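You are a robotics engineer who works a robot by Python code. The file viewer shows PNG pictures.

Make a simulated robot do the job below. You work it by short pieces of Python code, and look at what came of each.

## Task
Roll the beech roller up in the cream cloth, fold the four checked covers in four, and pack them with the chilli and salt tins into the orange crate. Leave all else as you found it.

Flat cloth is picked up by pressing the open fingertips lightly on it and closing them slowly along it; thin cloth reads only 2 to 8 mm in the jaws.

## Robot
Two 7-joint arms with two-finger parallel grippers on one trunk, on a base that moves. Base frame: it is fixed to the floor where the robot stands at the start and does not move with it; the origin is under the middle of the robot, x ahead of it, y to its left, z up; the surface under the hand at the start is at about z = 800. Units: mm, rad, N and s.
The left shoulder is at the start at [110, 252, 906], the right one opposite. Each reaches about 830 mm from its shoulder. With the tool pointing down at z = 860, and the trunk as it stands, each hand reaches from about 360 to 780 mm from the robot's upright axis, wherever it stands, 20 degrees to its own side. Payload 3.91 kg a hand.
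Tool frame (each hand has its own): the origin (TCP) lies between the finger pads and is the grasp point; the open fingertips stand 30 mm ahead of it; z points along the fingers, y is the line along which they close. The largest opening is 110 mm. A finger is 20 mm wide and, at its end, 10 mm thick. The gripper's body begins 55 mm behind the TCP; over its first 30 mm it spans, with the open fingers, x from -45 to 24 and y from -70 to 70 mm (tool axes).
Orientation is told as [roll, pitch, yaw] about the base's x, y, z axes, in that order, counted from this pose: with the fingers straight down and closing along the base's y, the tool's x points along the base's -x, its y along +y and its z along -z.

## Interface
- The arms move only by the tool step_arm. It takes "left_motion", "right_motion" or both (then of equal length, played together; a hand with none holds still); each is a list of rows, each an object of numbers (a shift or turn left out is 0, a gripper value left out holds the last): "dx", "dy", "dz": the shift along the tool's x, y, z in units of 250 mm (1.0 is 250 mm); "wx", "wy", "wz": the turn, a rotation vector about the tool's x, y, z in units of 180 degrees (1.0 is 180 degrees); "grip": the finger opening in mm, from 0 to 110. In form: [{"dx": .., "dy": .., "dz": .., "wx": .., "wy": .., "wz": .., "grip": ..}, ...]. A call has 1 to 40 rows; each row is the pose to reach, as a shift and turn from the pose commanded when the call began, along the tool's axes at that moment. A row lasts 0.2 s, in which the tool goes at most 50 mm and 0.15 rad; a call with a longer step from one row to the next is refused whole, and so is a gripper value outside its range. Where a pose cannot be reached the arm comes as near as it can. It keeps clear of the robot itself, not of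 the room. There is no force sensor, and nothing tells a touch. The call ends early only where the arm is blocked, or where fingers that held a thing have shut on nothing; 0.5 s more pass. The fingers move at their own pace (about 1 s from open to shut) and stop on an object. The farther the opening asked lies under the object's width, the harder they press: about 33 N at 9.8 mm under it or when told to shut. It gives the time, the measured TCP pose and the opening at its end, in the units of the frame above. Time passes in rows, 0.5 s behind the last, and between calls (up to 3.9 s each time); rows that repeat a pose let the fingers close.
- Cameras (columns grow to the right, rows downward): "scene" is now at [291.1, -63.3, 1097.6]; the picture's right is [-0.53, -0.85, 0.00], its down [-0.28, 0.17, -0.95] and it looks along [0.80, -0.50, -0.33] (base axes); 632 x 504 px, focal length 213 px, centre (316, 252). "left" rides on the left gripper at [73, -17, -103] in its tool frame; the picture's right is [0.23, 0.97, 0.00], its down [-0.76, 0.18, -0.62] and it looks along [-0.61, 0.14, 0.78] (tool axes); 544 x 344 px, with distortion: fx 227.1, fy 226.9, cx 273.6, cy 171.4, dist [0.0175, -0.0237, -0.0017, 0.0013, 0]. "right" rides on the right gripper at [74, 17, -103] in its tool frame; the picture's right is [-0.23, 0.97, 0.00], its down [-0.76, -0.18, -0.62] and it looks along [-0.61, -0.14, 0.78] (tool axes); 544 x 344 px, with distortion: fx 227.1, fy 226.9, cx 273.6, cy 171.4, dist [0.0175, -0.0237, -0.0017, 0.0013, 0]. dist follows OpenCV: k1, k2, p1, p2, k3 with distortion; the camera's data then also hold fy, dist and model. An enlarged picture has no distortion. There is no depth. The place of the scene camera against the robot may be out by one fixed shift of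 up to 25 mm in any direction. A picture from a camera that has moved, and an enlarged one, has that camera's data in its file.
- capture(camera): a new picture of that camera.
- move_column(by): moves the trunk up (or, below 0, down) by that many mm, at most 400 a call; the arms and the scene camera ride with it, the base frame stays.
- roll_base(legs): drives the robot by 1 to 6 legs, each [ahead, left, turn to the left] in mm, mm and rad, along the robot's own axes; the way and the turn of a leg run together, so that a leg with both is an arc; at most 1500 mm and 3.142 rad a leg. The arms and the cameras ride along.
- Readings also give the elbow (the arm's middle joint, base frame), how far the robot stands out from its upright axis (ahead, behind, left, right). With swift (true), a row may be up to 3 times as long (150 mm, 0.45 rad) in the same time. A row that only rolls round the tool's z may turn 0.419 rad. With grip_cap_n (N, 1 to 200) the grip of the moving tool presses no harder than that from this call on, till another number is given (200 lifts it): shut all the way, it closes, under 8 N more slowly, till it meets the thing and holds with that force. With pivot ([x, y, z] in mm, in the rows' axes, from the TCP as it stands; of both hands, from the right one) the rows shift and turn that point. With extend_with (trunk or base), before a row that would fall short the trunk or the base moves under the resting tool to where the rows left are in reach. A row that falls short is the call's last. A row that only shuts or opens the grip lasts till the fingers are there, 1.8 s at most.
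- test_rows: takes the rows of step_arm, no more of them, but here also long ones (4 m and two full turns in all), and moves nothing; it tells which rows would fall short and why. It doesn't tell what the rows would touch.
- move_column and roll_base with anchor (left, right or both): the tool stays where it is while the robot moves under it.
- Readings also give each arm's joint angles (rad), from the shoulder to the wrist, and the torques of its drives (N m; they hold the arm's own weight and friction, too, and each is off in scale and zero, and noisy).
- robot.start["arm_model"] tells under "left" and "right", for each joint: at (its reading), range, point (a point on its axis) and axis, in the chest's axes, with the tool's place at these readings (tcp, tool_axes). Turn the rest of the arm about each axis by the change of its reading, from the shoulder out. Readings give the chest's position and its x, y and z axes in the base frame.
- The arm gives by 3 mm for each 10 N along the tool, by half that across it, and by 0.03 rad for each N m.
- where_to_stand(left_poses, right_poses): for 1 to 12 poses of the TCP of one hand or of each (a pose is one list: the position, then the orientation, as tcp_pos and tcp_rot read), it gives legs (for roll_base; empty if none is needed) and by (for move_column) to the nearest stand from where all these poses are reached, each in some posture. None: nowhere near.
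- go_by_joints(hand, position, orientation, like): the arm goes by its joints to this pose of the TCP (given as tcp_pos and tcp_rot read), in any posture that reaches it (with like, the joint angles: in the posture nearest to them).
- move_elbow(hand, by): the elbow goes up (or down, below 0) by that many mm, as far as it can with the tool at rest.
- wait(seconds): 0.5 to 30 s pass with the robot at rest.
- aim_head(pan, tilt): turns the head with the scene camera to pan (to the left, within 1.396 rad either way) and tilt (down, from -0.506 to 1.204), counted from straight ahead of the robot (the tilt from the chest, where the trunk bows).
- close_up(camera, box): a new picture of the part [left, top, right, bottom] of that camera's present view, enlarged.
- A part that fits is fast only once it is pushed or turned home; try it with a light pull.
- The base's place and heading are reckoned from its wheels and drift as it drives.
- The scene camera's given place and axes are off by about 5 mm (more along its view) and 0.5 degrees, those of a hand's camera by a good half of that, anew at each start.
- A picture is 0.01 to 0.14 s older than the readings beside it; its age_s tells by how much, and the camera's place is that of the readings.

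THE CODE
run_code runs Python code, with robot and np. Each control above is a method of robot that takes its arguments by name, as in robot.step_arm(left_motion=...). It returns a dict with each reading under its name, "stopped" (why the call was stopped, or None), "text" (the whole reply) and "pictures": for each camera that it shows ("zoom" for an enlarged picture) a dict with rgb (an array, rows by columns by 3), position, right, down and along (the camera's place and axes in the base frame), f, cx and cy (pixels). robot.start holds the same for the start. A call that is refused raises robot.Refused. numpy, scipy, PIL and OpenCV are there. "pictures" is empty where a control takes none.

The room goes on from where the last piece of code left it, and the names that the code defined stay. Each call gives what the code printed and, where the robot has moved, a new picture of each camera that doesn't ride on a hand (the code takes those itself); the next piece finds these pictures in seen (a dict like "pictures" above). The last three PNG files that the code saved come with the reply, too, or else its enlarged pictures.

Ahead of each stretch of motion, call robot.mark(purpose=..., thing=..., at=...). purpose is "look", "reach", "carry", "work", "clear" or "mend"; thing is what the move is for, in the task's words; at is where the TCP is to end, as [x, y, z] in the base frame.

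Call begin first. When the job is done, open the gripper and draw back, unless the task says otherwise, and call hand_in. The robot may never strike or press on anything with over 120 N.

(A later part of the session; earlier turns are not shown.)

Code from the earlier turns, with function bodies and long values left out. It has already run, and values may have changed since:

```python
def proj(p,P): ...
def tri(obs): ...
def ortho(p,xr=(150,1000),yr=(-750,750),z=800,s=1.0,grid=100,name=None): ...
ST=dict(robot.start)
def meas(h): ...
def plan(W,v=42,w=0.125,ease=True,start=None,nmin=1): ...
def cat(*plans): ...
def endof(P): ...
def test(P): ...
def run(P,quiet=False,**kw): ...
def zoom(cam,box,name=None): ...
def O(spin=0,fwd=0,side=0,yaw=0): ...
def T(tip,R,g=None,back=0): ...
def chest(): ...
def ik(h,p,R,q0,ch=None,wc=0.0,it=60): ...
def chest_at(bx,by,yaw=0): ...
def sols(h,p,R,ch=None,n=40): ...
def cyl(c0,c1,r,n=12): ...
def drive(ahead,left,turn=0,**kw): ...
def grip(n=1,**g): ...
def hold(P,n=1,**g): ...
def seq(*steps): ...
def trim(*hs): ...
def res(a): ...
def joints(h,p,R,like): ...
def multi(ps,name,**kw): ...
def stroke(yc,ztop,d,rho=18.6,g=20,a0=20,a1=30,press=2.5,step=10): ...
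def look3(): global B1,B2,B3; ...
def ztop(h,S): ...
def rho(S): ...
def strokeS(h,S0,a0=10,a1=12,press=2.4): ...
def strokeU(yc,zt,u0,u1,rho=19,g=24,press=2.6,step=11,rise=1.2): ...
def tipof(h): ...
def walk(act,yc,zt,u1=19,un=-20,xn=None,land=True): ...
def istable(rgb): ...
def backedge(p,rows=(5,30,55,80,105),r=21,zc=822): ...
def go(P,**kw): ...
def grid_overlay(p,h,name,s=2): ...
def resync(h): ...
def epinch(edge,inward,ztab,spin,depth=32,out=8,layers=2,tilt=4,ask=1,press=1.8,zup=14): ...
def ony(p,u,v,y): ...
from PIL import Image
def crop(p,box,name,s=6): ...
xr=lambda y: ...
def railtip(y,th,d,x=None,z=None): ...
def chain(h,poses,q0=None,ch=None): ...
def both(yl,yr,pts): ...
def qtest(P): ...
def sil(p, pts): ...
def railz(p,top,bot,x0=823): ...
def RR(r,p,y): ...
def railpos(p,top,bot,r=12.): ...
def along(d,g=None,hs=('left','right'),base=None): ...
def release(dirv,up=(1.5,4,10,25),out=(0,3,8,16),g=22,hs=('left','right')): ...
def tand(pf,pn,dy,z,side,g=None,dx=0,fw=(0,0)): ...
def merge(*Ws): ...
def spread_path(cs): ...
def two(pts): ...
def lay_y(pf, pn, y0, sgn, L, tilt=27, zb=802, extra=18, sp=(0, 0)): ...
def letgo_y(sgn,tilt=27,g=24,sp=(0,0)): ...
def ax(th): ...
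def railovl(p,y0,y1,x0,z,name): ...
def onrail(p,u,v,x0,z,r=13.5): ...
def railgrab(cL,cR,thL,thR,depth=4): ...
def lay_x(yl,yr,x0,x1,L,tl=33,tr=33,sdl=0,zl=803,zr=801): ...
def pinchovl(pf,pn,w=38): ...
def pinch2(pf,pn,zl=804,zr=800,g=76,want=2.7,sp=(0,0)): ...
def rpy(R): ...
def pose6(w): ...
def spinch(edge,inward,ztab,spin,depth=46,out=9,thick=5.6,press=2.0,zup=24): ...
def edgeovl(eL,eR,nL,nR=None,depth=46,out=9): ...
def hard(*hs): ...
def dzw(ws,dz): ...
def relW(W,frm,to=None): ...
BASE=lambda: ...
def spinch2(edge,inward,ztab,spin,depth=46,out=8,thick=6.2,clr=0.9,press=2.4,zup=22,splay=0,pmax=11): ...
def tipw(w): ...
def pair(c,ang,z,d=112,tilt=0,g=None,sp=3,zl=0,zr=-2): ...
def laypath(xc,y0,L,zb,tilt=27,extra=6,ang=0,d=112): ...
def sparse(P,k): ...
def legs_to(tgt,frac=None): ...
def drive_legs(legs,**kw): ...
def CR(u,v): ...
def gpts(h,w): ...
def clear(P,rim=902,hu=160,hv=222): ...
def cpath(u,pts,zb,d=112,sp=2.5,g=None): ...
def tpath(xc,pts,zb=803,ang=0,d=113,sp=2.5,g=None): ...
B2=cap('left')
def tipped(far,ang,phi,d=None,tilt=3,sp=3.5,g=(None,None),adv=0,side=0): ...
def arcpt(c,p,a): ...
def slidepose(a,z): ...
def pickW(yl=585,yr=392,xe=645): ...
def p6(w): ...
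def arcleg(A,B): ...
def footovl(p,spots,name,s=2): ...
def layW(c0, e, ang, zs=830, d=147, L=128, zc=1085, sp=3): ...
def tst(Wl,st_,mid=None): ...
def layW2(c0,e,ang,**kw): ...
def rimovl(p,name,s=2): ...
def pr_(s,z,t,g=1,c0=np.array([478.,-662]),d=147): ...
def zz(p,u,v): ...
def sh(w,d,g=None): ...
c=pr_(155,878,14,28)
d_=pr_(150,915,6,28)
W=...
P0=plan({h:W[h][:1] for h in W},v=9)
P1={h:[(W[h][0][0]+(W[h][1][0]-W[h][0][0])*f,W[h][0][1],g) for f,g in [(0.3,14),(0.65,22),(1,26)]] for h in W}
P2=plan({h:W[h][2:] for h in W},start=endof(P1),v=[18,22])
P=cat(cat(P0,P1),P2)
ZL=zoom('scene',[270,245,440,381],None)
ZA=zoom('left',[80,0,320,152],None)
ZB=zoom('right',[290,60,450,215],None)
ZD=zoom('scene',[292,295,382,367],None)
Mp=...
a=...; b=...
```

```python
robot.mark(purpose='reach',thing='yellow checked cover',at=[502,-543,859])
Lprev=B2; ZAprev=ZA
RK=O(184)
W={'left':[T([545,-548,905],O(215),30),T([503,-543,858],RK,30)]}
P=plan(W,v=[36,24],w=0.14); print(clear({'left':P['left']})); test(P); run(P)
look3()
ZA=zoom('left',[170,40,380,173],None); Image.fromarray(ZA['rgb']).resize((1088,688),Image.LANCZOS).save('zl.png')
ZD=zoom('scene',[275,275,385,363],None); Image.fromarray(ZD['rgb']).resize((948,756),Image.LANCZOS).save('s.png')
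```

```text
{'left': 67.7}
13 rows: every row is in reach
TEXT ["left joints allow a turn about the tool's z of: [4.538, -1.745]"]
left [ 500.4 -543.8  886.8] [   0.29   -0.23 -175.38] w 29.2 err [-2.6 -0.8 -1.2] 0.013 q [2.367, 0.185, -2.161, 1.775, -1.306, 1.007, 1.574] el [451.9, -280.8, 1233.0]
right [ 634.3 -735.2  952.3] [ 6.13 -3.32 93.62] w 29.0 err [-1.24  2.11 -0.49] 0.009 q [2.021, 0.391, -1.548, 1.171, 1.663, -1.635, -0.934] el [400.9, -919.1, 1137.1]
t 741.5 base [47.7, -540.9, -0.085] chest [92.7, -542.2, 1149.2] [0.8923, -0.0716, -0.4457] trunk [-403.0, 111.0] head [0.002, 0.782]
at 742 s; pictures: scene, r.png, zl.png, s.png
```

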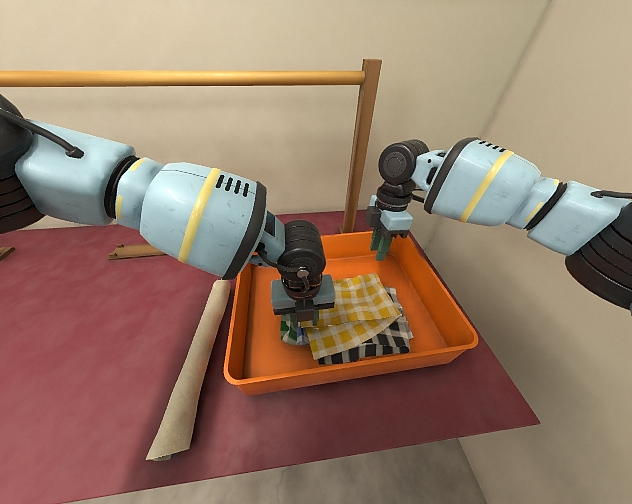

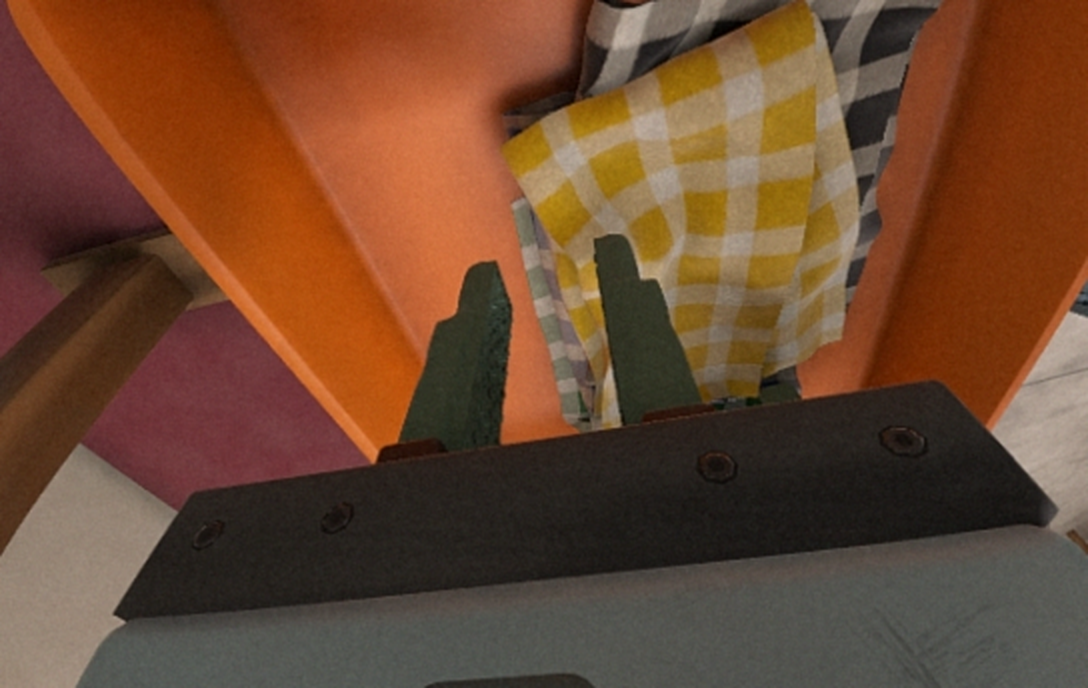

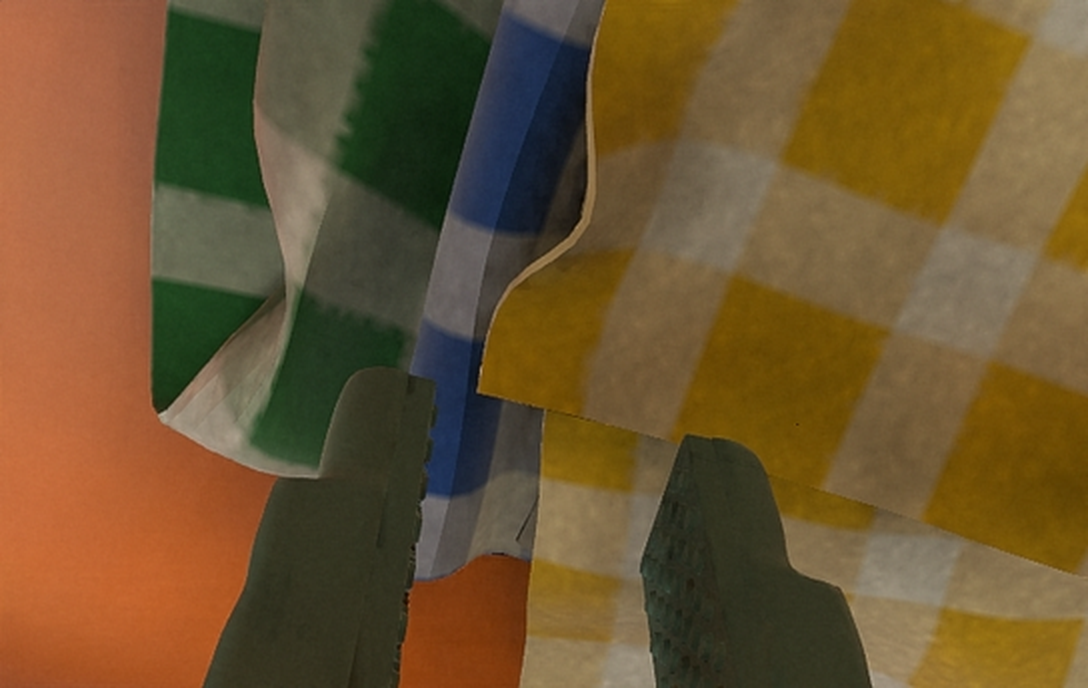

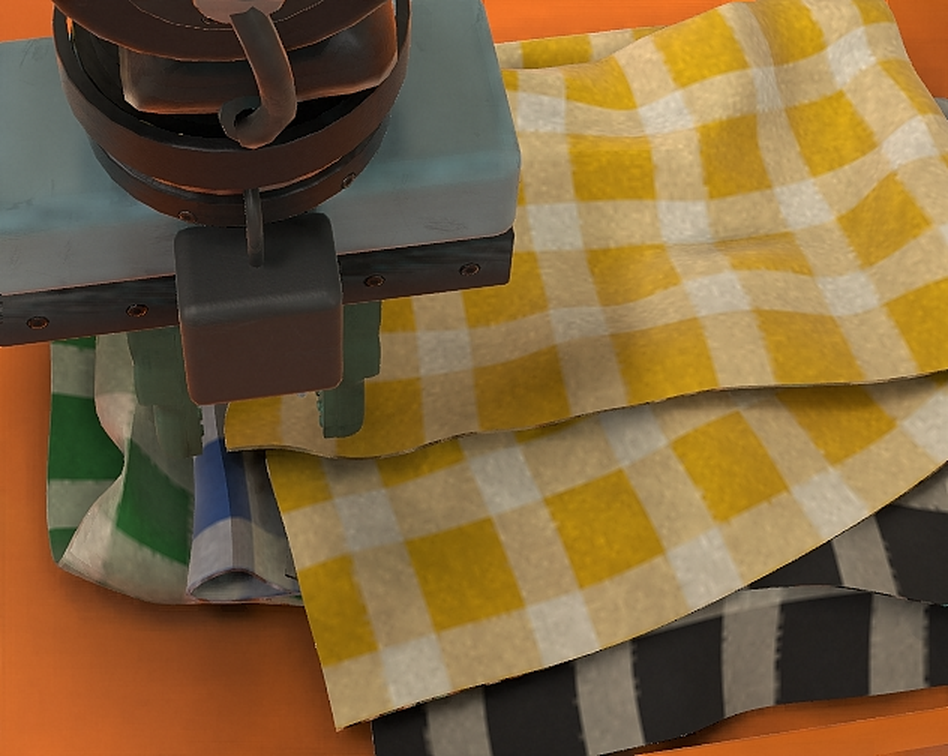

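```python
for k,a,b in [('W11',(554,160),(708,208)),('W21',(537,362),(962,296)),('hem1a',(377,72),(580,416)),('hem1b',(378,155),(677,441)),('L3 edge',(315,32),(540,480)),('L3w2',(350,358),(905,555)),('left hem y/p',(505,62),(575,245)),('left hem p/y',(578,75),(597,175))]:
    print(k,tri([(ZAprev,a[0]/2,a[1]/2),(ZA,b[0]/2,b[1]/2)]))
print('corner',tri([(ZD,226/1.5,448/1.5),(ZA,478/2,392/2)]))
print('L3 edge sc',tri([(ZD,283/1.5,514/1.5),(ZA,540/2,480/2)]))
print('blue',tri([(ZD,212/1.5,520/1.5),(ZA,440/2,496/2)]))
hard('left'); print(tipof('left'))
```

```text
W11 (array([ 529.83, -557.51,  825.68]), [1.1, 1.1])
W21 (array([ 532.2 , -592.38,  835.06]), [0.1, 0.1])
hem1a (array([ 503.55, -548.81,  841.08]), [0.3, 0.3])
hem1b (array([ 504.35, -561.81,  842.54]), [0.8, 0.8])
L3 edge (array([ 489.11, -547.96,  834.02]), [0.2, 0.2])
L3w2 (array([ 502.57, -595.5 ,  852.67]), [0.4, 0.4])
left hem y/p (array([ 523.3 , -541.57,  835.72]), [0.4, 0.4])
left hem p/y (array([ 523.14, -547.07,  797.75]), [0.3, 0.3])
corner (array([ 499.3 , -535.68,  832.7 ]), [0.1, 0.1])
L3 edge sc (array([ 484.11, -549.85,  824.17]), [0.1, 0.1])
blue (array([ 480.74, -533.23,  831.46]), [1.7, 1.7])
[ 500.29 -543.96  856.8 ]
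at 742 s; pictures: none, as the robot has not moved
```

```python
p_,R_=meas('left'); g_=ST['left_gripper_width']
for sx in (-10,10):
  for sy in (g_/2,g_/2+10,-g_/2):
    q=p_+R_@np.array([sx,sy,30]); print(sx,round(sy,1),q,np.ravel(proj(ZD,q))*1.5,np.ravel(proj(ZA,q))*2)
for k,a,b in [('hem1a',(277,447),(580,416)),('hem1b',(325,456),(677,441)),('W21',(445,352),(962,296)),('hem2a',(420,445),(825,490)),('L3w2',(505,482),(905,555)),('L3 e2',(297,565),(533,562))]:
    print(k,tri([(ZD,a[0]/1.5,a[1]/1.5),(ZA,b[0]/2,b[1]/2)]))
```

```text
-10 14.6 [ 491.5  -559.32  856.91] [315.83 426.66] [628.48 574.23]
-10 24.6 [ 492.31 -569.28  856.96] [354.61 421.1 ] [700.98 588.1 ]
-10 -14.6 [ 489.15 -530.21  856.77] [201.53 443.04] [409.09 532.27]
10 14.6 [ 511.44 -557.71  856.83] [305.4  355.69] [672.69 439.59]
10 24.6 [ 512.24 -567.67  856.88] [343.06 350.46] [750.84 455.92]
10 -14.6 [ 509.08 -528.6   856.69] [194.42 371.1 ] [435.48 390.  ]
hem1a (array([ 499.42, -549.98,  831.53]), [0.8, 0.8])
hem1b (array([ 498.12, -564.11,  828.41]), [2.3, 2.3])
W21 (array([ 528.94, -598.15,  822.38]), [0.3, 0.3])
hem2a (array([ 498.27, -588.72,  830.61]), [1.4, 1.4])
L3w2 (array([ 488.77, -610.01,  824.83]), [0.4, 0.4])
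L3 e2 (array([ 469.96, -552.99,  825.21]), [0.0, 0.0])
at 742 s; pictures: none, as the robot has not moved
```

```python
RK=O(184.5)
P=plan({'left':[T([506,-542,838],RK,30),T([506,-542,828],RK,30)]},v=[14,7]); run(P)
look3()
ZA=zoom('left',[190,60,360,168],None); Image.fromarray(ZA['rgb']).resize((1088,688),Image.LANCZOS).save('zl.png')
ZD=zoom('scene',[280,295,360,359],None); Image.fromarray(ZD['rgb']).resize((948,756),Image.LANCZOS).save('s.png')
```

```text
TEXT ["left joints allow a turn about the tool's z of: [4.538, -1.571]"]
left [ 506.8 -541.5  858.4] [   0.29   -0.23 -175.21] w 29.2 err [0.8 0.5 0.4] 0.008 q [2.311, 0.173, -2.192, 1.735, -1.347, 0.974, 1.569] el [456.9, -285.0, 1213.8]
right [ 634.3 -735.2  952.2] [ 6.13 -3.32 93.62] w 29.0 err [-1.24  2.11 -0.59] 0.009 q [2.021, 0.391, -1.548, 1.171, 1.663, -1.635, -0.934] el [400.9, -919.1, 1137.1]
t 742.8 base [47.6, -540.9, -0.085] chest [92.7, -542.2, 1149.2] [0.8923, -0.0716, -0.4457] trunk [-403.0, 111.0] head [0.002, 0.782]
at 743 s; pictures: scene, r.png, zl.png, s.png
```

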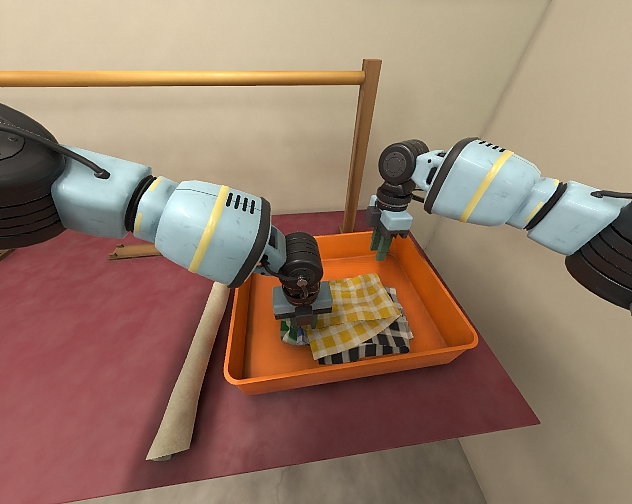

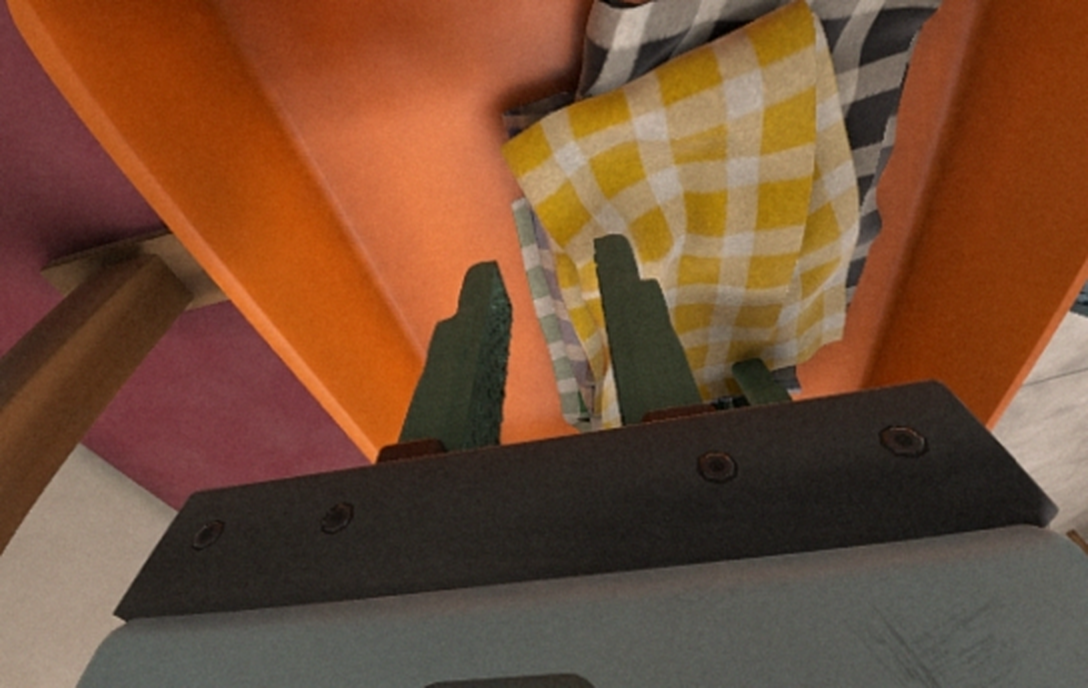

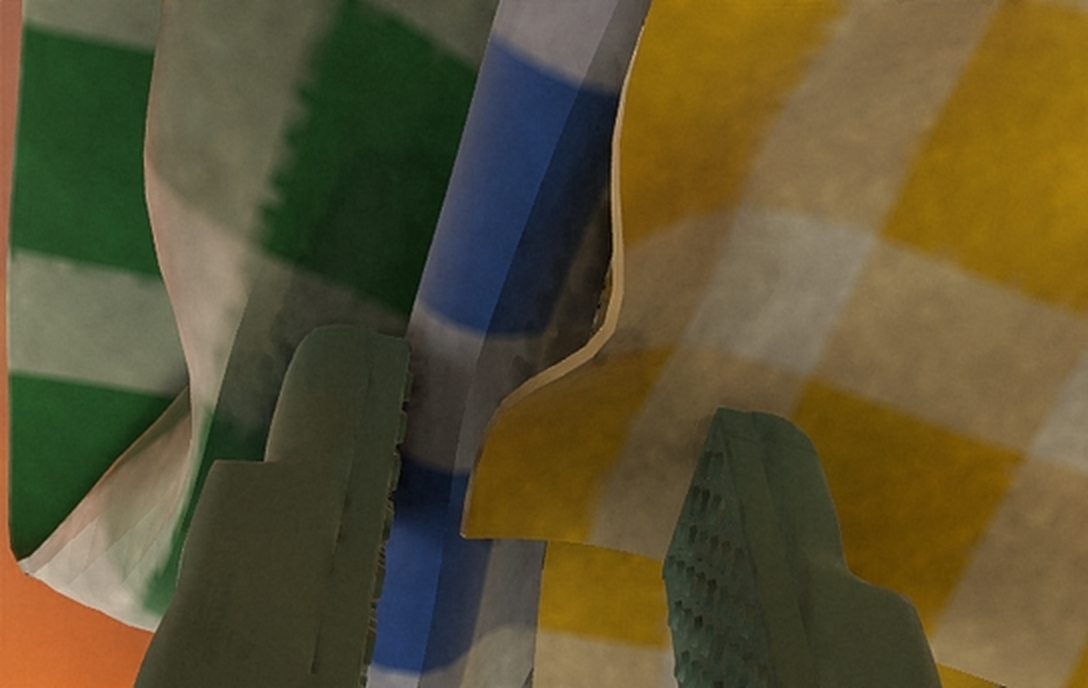

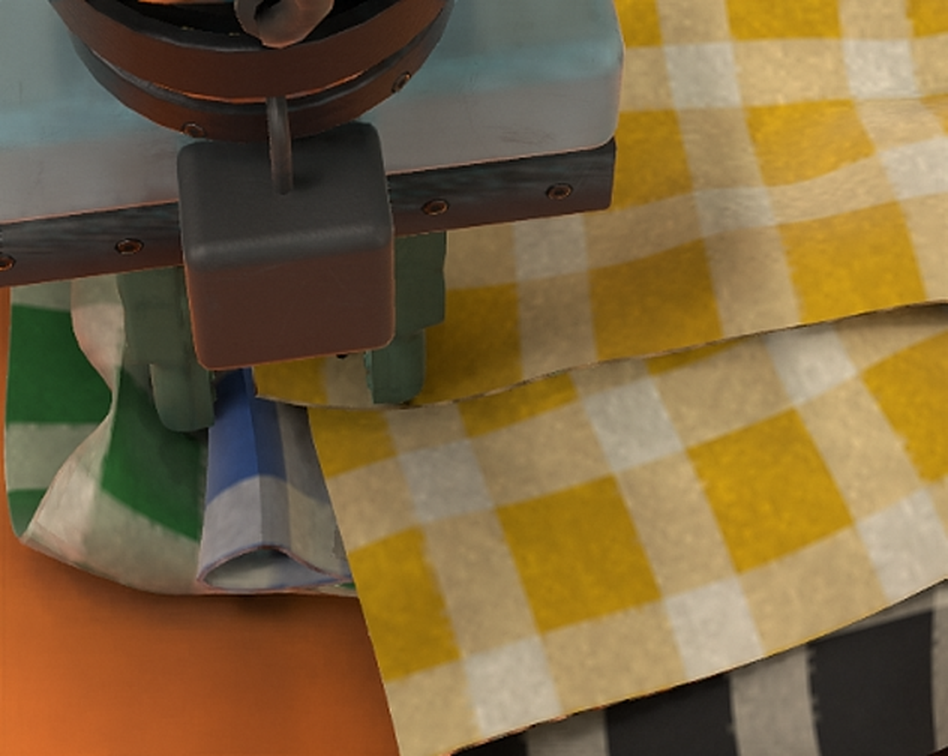

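```python
robot.mark(purpose='work',thing='yellow checked cover',at=[460,-556,870])
rows_=[T([506.2,-544,828],RK,24),T([506.4,-546,828.3],RK,18),T([506.6,-548,829],RK,12),T([506.7,-550,829.5],RK,1),T([506.7,-550,829.5],RK,1),T([506.7,-550,831],RK,1)]
P=cat({'left':rows_},plan({'left':[T([505,-549,846],RK,1)]},start={'left':rows_[-1]},v=8))
run(P)
look3()
ZA=zoom('left',[160,30,400,182],None); Image.fromarray(ZA['rgb']).resize((1088,688),Image.LANCZOS).save('zl.png')
ZD=zoom('scene',[275,275,385,363],None); Image.fromarray(ZD['rgb']).resize((948,756),Image.LANCZOS).save('s.png')
```

```text
TEXT ["left joints allow a turn about the tool's z of: [4.538, -1.745]"]
left [ 506.  -548.8  876.2] [  -0.23   -0.11 -175.1 ] w 1.8 err [1.  0.2 0.2] 0.008 q [2.337, 0.162, -2.162, 1.731, -1.314, 1.014, 1.567] el [453.9, -288.9, 1224.1]
right [ 634.3 -735.2  952.2] [ 6.13 -3.32 93.62] w 29.0 err [-1.24  2.11 -0.59] 0.009 q [2.021, 0.391, -1.548, 1.171, 1.663, -1.635, -0.934] el [400.9, -919.1, 1137.1]
t 744.8 base [47.6, -540.9, -0.085] chest [92.8, -542.2, 1149.2] [0.8923, -0.0716, -0.4458] trunk [-403.0, 111.0] head [0.002, 0.782]
at 745 s; pictures: scene, r.png, zl.png, s.png
```

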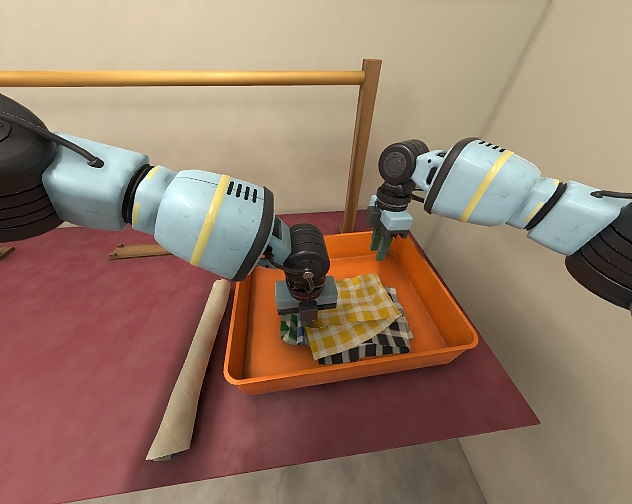

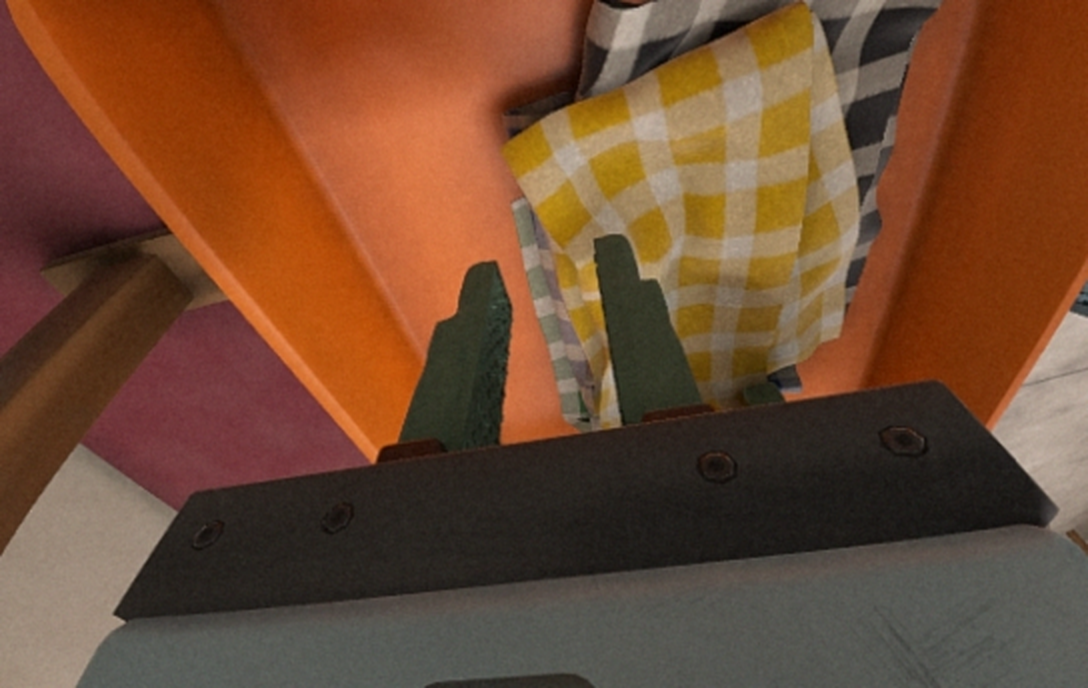

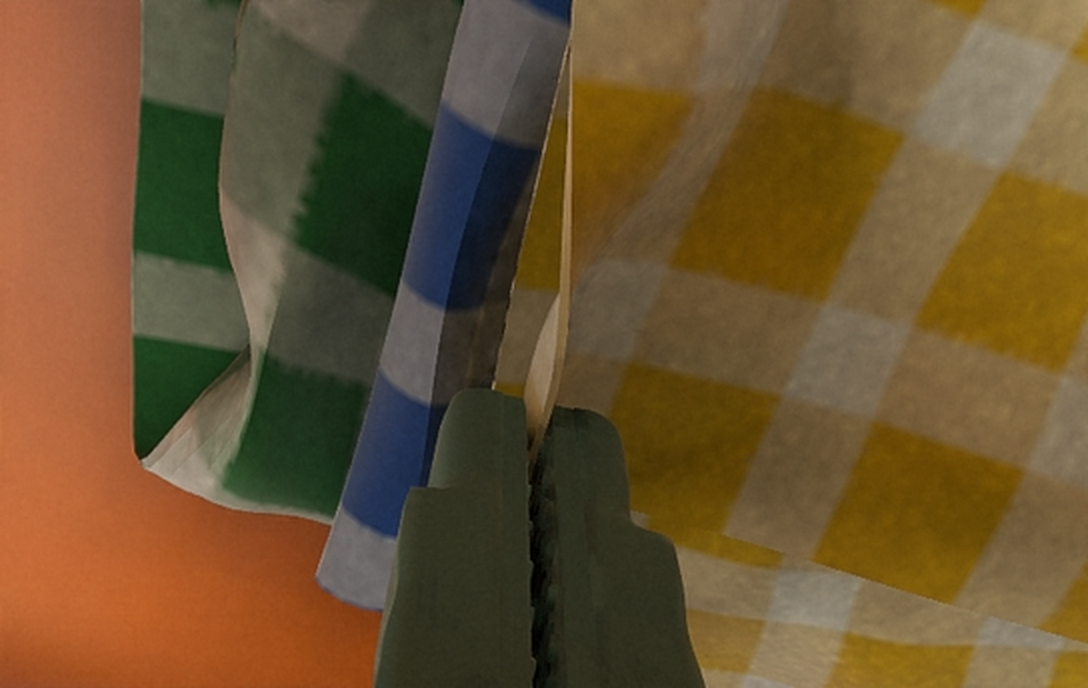

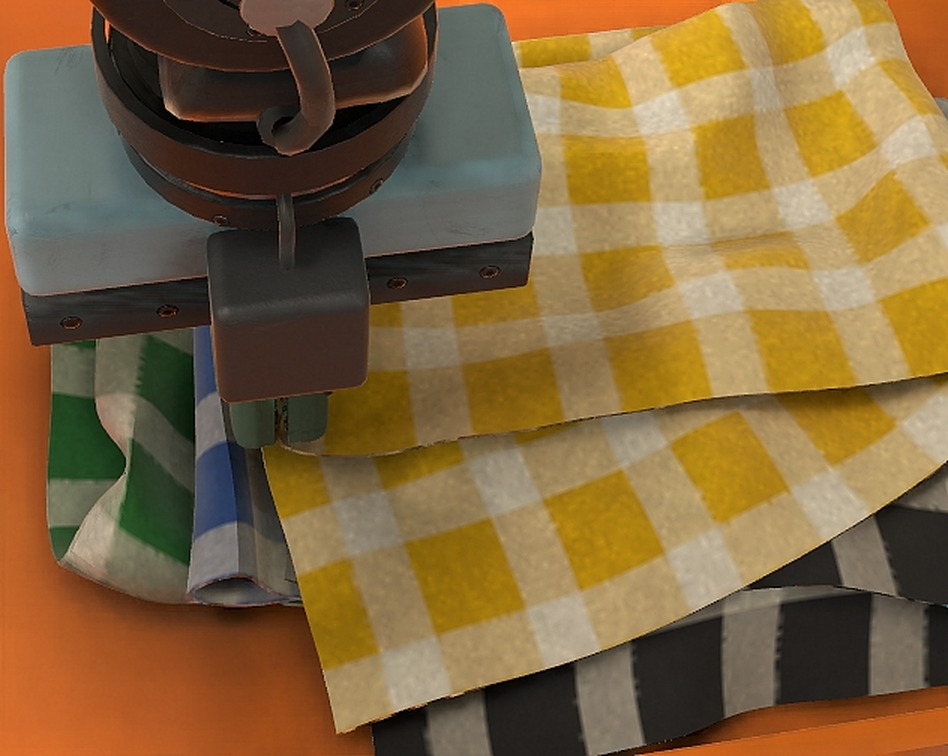

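```python
P=plan({'left':[T([497,-552,872],RK,1),T([478,-557,886],RK,1)]},v=[12,10]); run(P)
look3()
ZA=zoom('left',[120,0,420,190],None); Image.fromarray(ZA['rgb']).resize((1088,688),Image.LANCZOS).save('zl.png')
ZD=zoom('scene',[270,250,420,370],None); Image.fromarray(ZD['rgb']).resize((948,756),Image.LANCZOS).save('s.png')
```

```text
TEXT ["left joints allow a turn about the tool's z of: [4.538, -1.745]"]
left [ 478.9 -556.7  916.9] [  -0.23   -0.11 -175.21] w 1.8 err [0.9 0.3 0.9] 0.007 q [2.433, 0.164, -2.115, 1.827, -1.258, 1.042, 1.632] el [444.8, -288.9, 1255.0]
right [ 634.4 -735.   952.3] [ 6.13 -3.32 93.62] w 29.0 err [-1.14  2.31 -0.49] 0.009 q [2.023, 0.391, -1.546, 1.171, 1.663, -1.637, -0.934] el [400.9, -919.1, 1137.1]
t 746.5 base [47.7, -540.9, -0.085] chest [92.9, -542.1, 1148.9] [0.892, -0.0716, -0.4463] trunk [-403.0, 111.0] head [0.002, 0.782]
at 747 s; pictures: scene, r.png, zl.png, s.png
```

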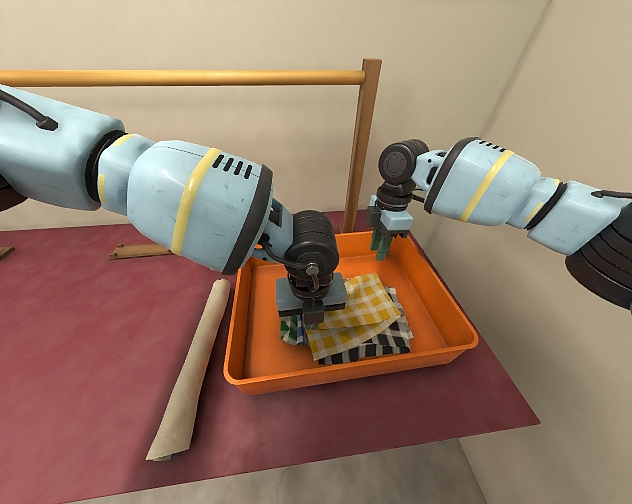

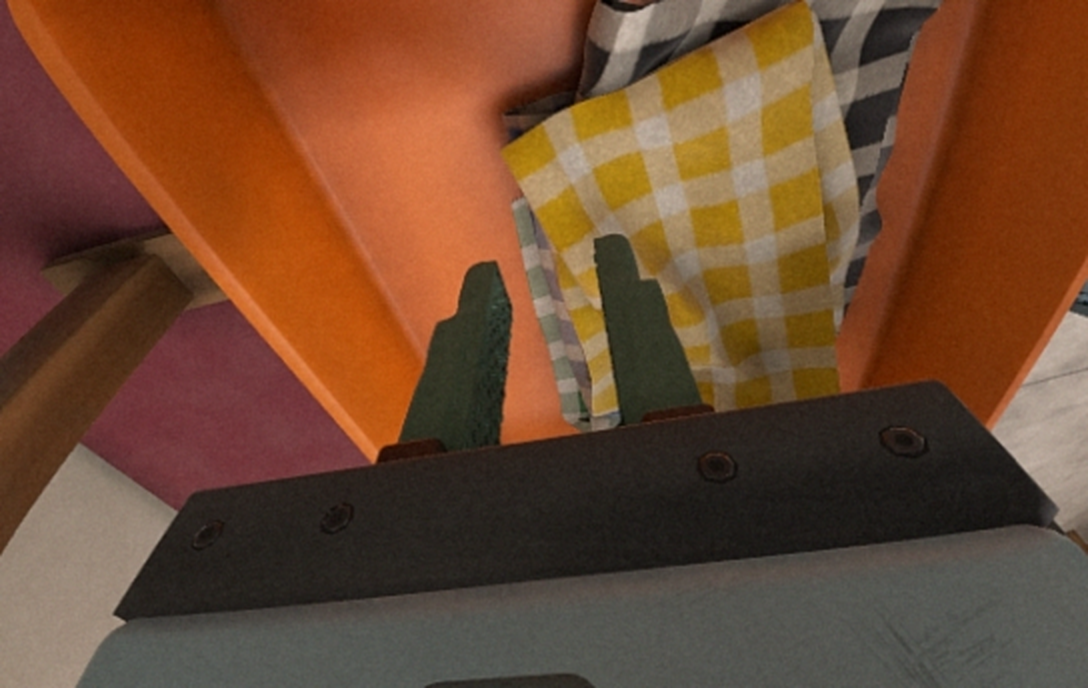

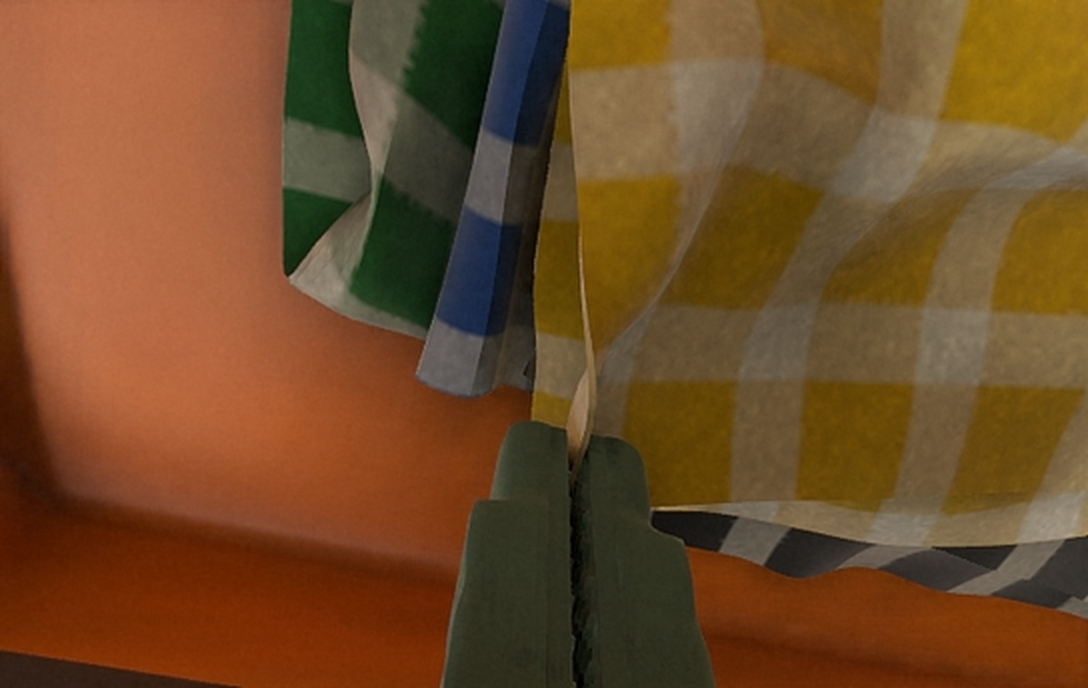

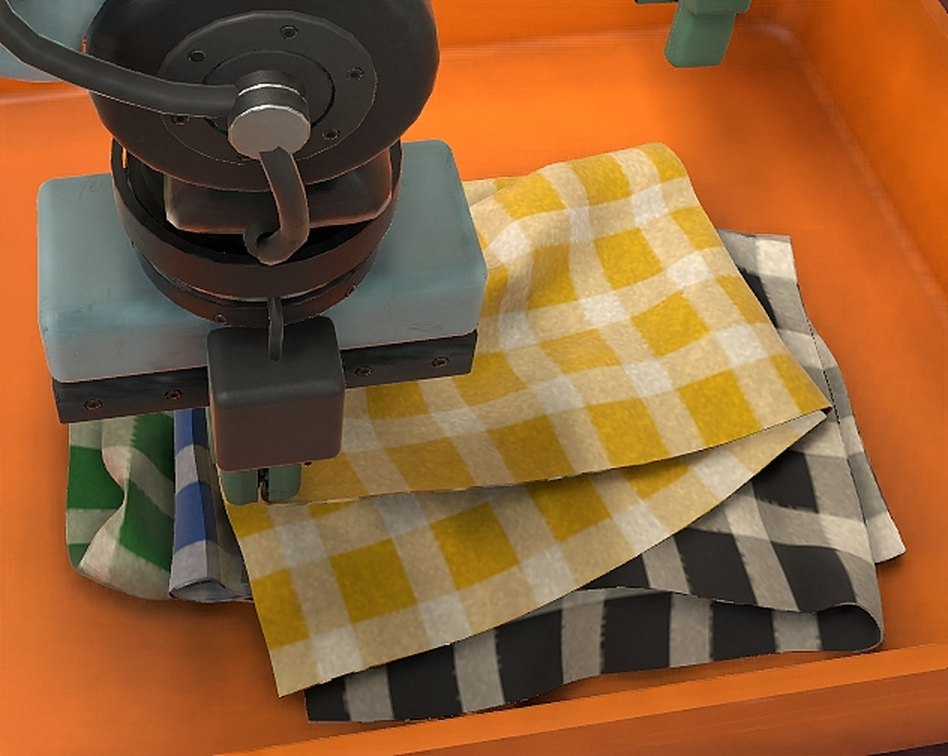

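```python
P=plan({'left':[T([458,-562,874],RK,1),T([452,-564,838],RK,1)]},v=[11,12]); print(clear({'left':P['left']})); run(P)
look3()
ZA=zoom('left',[120,0,420,190],None); Image.fromarray(ZA['rgb']).resize((1088,688),Image.LANCZOS).save('zl.png')
ZD=zoom('scene',[270,255,420,375],None); Image.fromarray(ZD['rgb']).resize((948,756),Image.LANCZOS).save('s.png')
```

```text
{'left': 21.0}
TEXT ["left joints allow a turn about the tool's z of: [4.712, -1.396]"]
left [ 452.8 -563.8  868.9] [  -0.23   -0.11 -175.1 ] w 1.8 err [0.8 0.2 0.9] 0.008 q [2.365, 0.101, -2.173, 1.868, -1.368, 0.956, 1.765] el [452.1, -309.1, 1232.1]
right [ 634.3 -735.1  952.2] [ 6.13 -3.32 93.62] w 29.0 err [-1.24  2.21 -0.59] 0.009 q [2.023, 0.391, -1.548, 1.171, 1.663, -1.637, -0.934] el [400.9, -919.1, 1137.1]
t 748.4 base [47.6, -540.9, -0.085] chest [92.8, -542.1, 1148.9] [0.892, -0.0716, -0.4463] trunk [-403.0, 111.0] head [0.002, 0.782]
at 748 s; pictures: scene, r.png, zl.png, s.png
```

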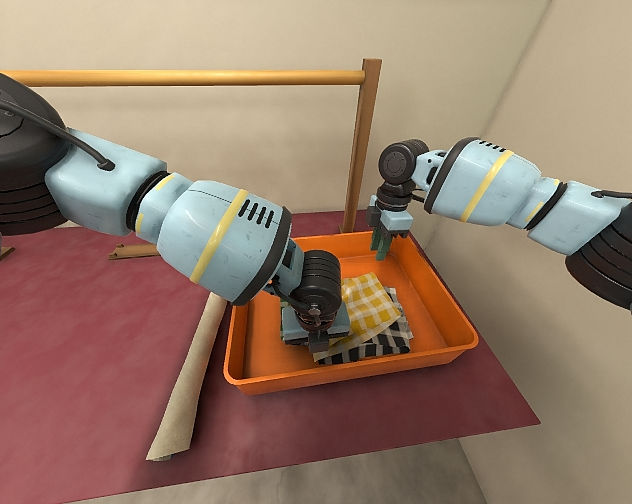

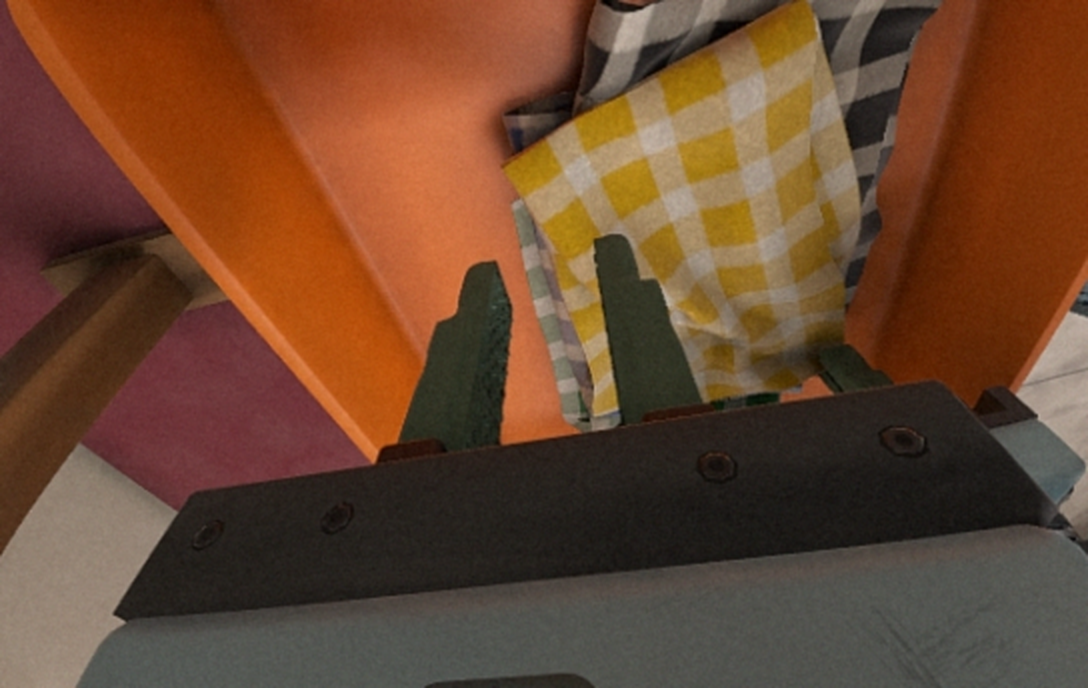

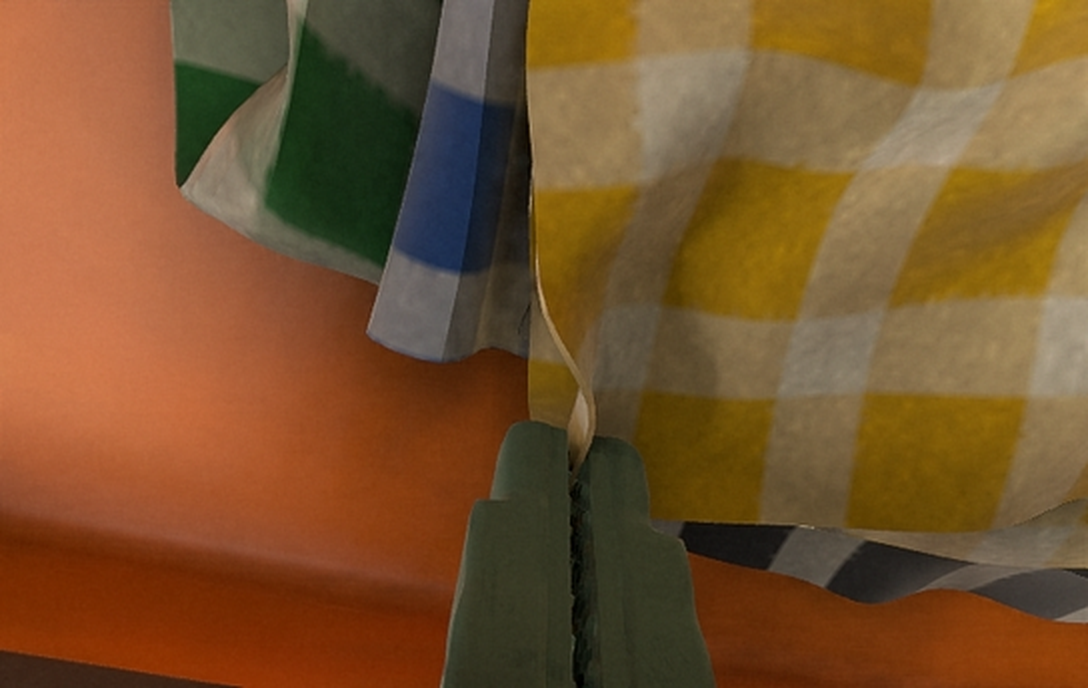

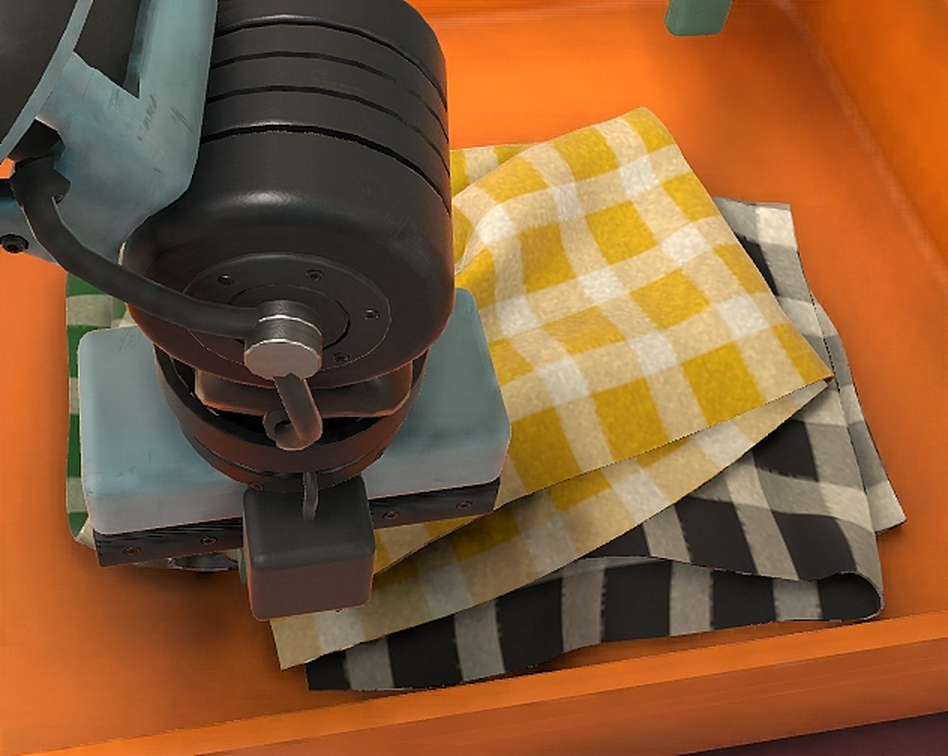

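```python
robot.mark(purpose='clear',thing='yellow checked cover',at=[460,-545,960])
r0=[T([452,-561,836],RK,12),T([452,-557,835],RK,22),T([452,-552,838],RK,30)]
P=plan({'left':[T([456,-545,870],RK,34),T([470,-500,945],O(183),55),T([480,-390,955],O(181),76),T([482,-318,915],O(180),80)]},start={'left':r0[-1]},v=[18,35,45,35])
P=cat({'left':r0},P); print(clear({'left':P['left']})); test(P)
run({'left':P['left'][:8]},quiet=True) if False else None
run(P)
robot.mark(purpose='reach',thing='beech roller in the cream cloth',at=[486,-315,836])
look3()
ZD=zoom('scene',[270,250,430,378],None); Image.fromarray(ZD['rgb']).resize((948,756),Image.LANCZOS).save('s.png')
```

```text
{'left': 18.1}
14 rows: every row is in reach
TEXT ["left joints allow a turn about the tool's z of: [4.189, -1.745]"]
left [ 481.8 -317.5  945.4] [  -0.11   -0.29 -179.56] w 79.2 err [-0.2  0.5  0.4] 0.009 q [2.517, 0.942, -2.164, 2.169, -1.438, 1.264, 1.21] el [348.9, -53.8, 1226.0]
right [ 634.3 -735.2  952.2] [ 6.13 -3.32 93.62] w 29.0 err [-1.24  2.11 -0.59] 0.009 q [2.021, 0.391, -1.548, 1.171, 1.663, -1.635, -0.934] el [400.9, -919.1, 1137.1]
t 751.6 base [47.7, -540.9, -0.085] chest [92.7, -542.1, 1149.1] [0.8923, -0.0717, -0.4458] trunk [-403.0, 111.0] head [0.002, 0.782]
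at 752 s; pictures: scene, l.png, r.png, s.png
```

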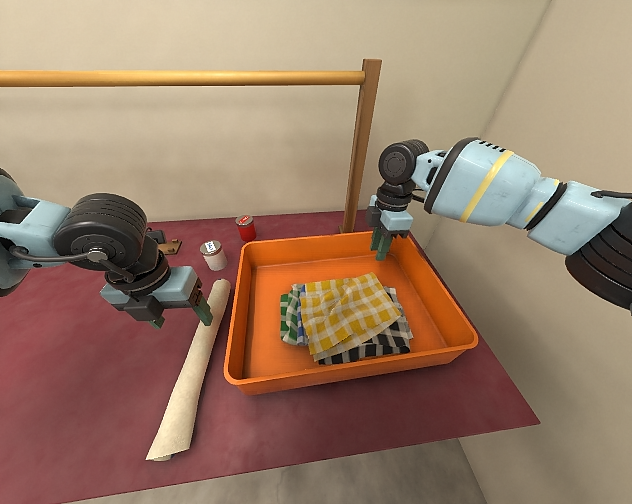

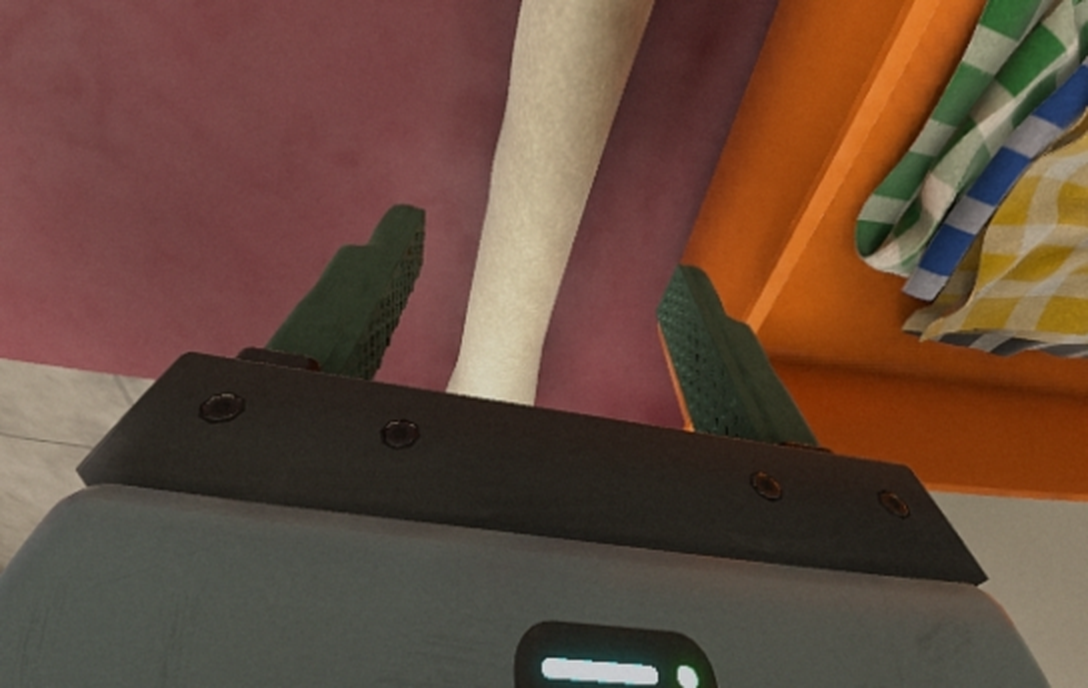

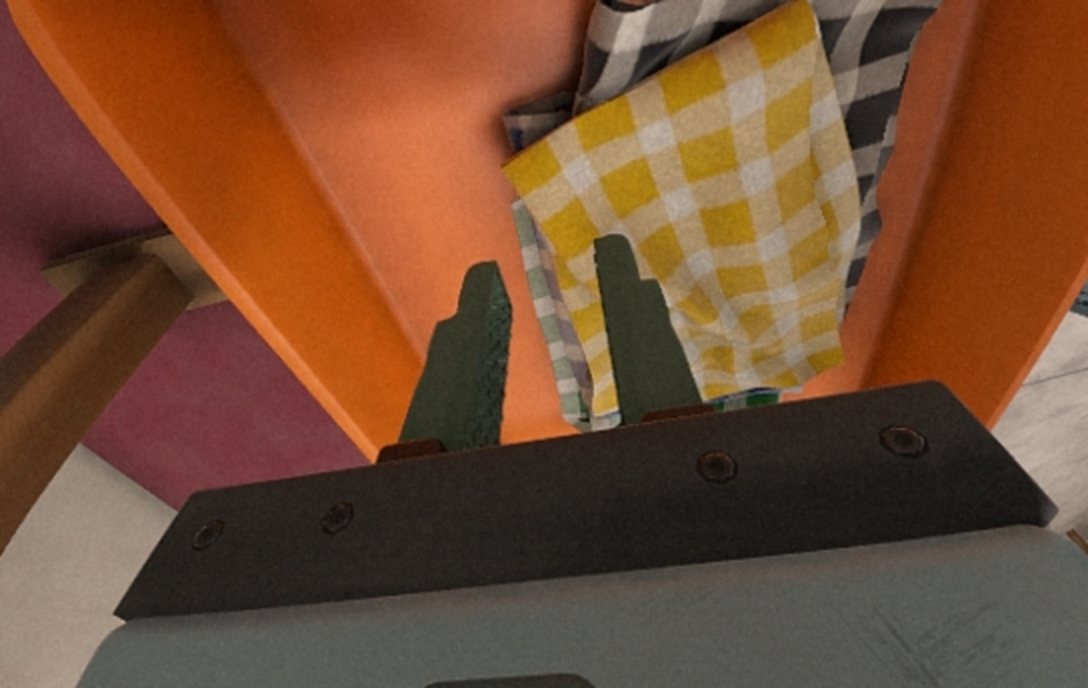

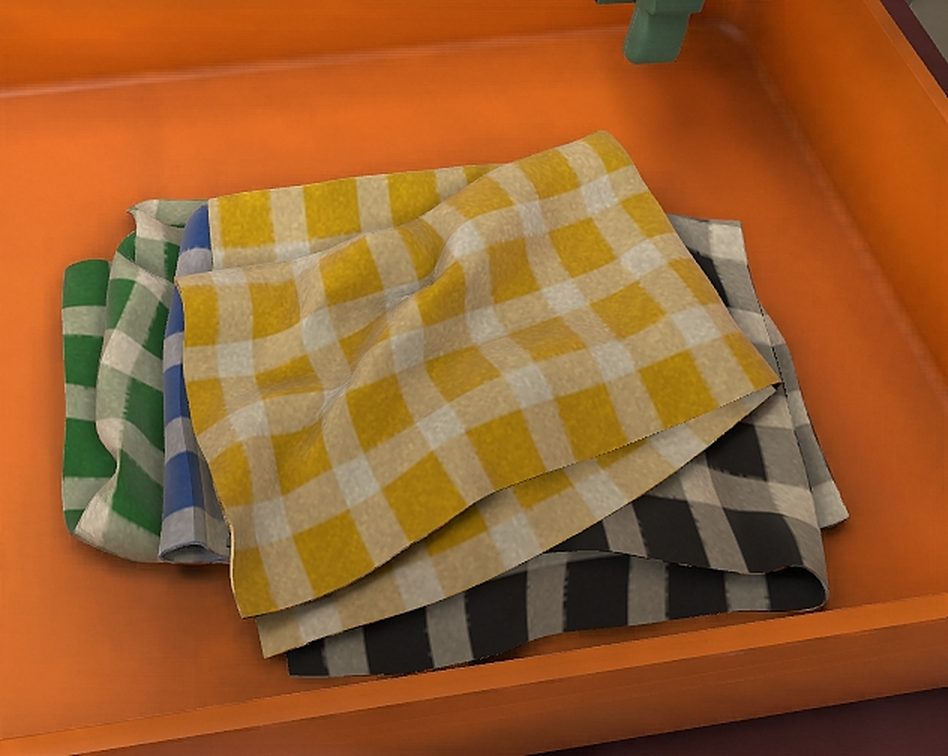

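```python
ZR_=zoom('scene',[60,230,360,469],None)
ortho(ZR_,(260,800),(-480,-200),z=820,s=1.6,grid=50,name='o1.png')
ortho(B2,(260,700),(-480,-200),z=820,s=1.6,grid=50,name='o2.png')
z=zoom('scene',[120,395,225,479],None); Image.fromarray(z['rgb']).resize((948,756),Image.LANCZOS).save('s.png')
```

```text
at 752 s; pictures: o1.png, o2.png, s.png
```

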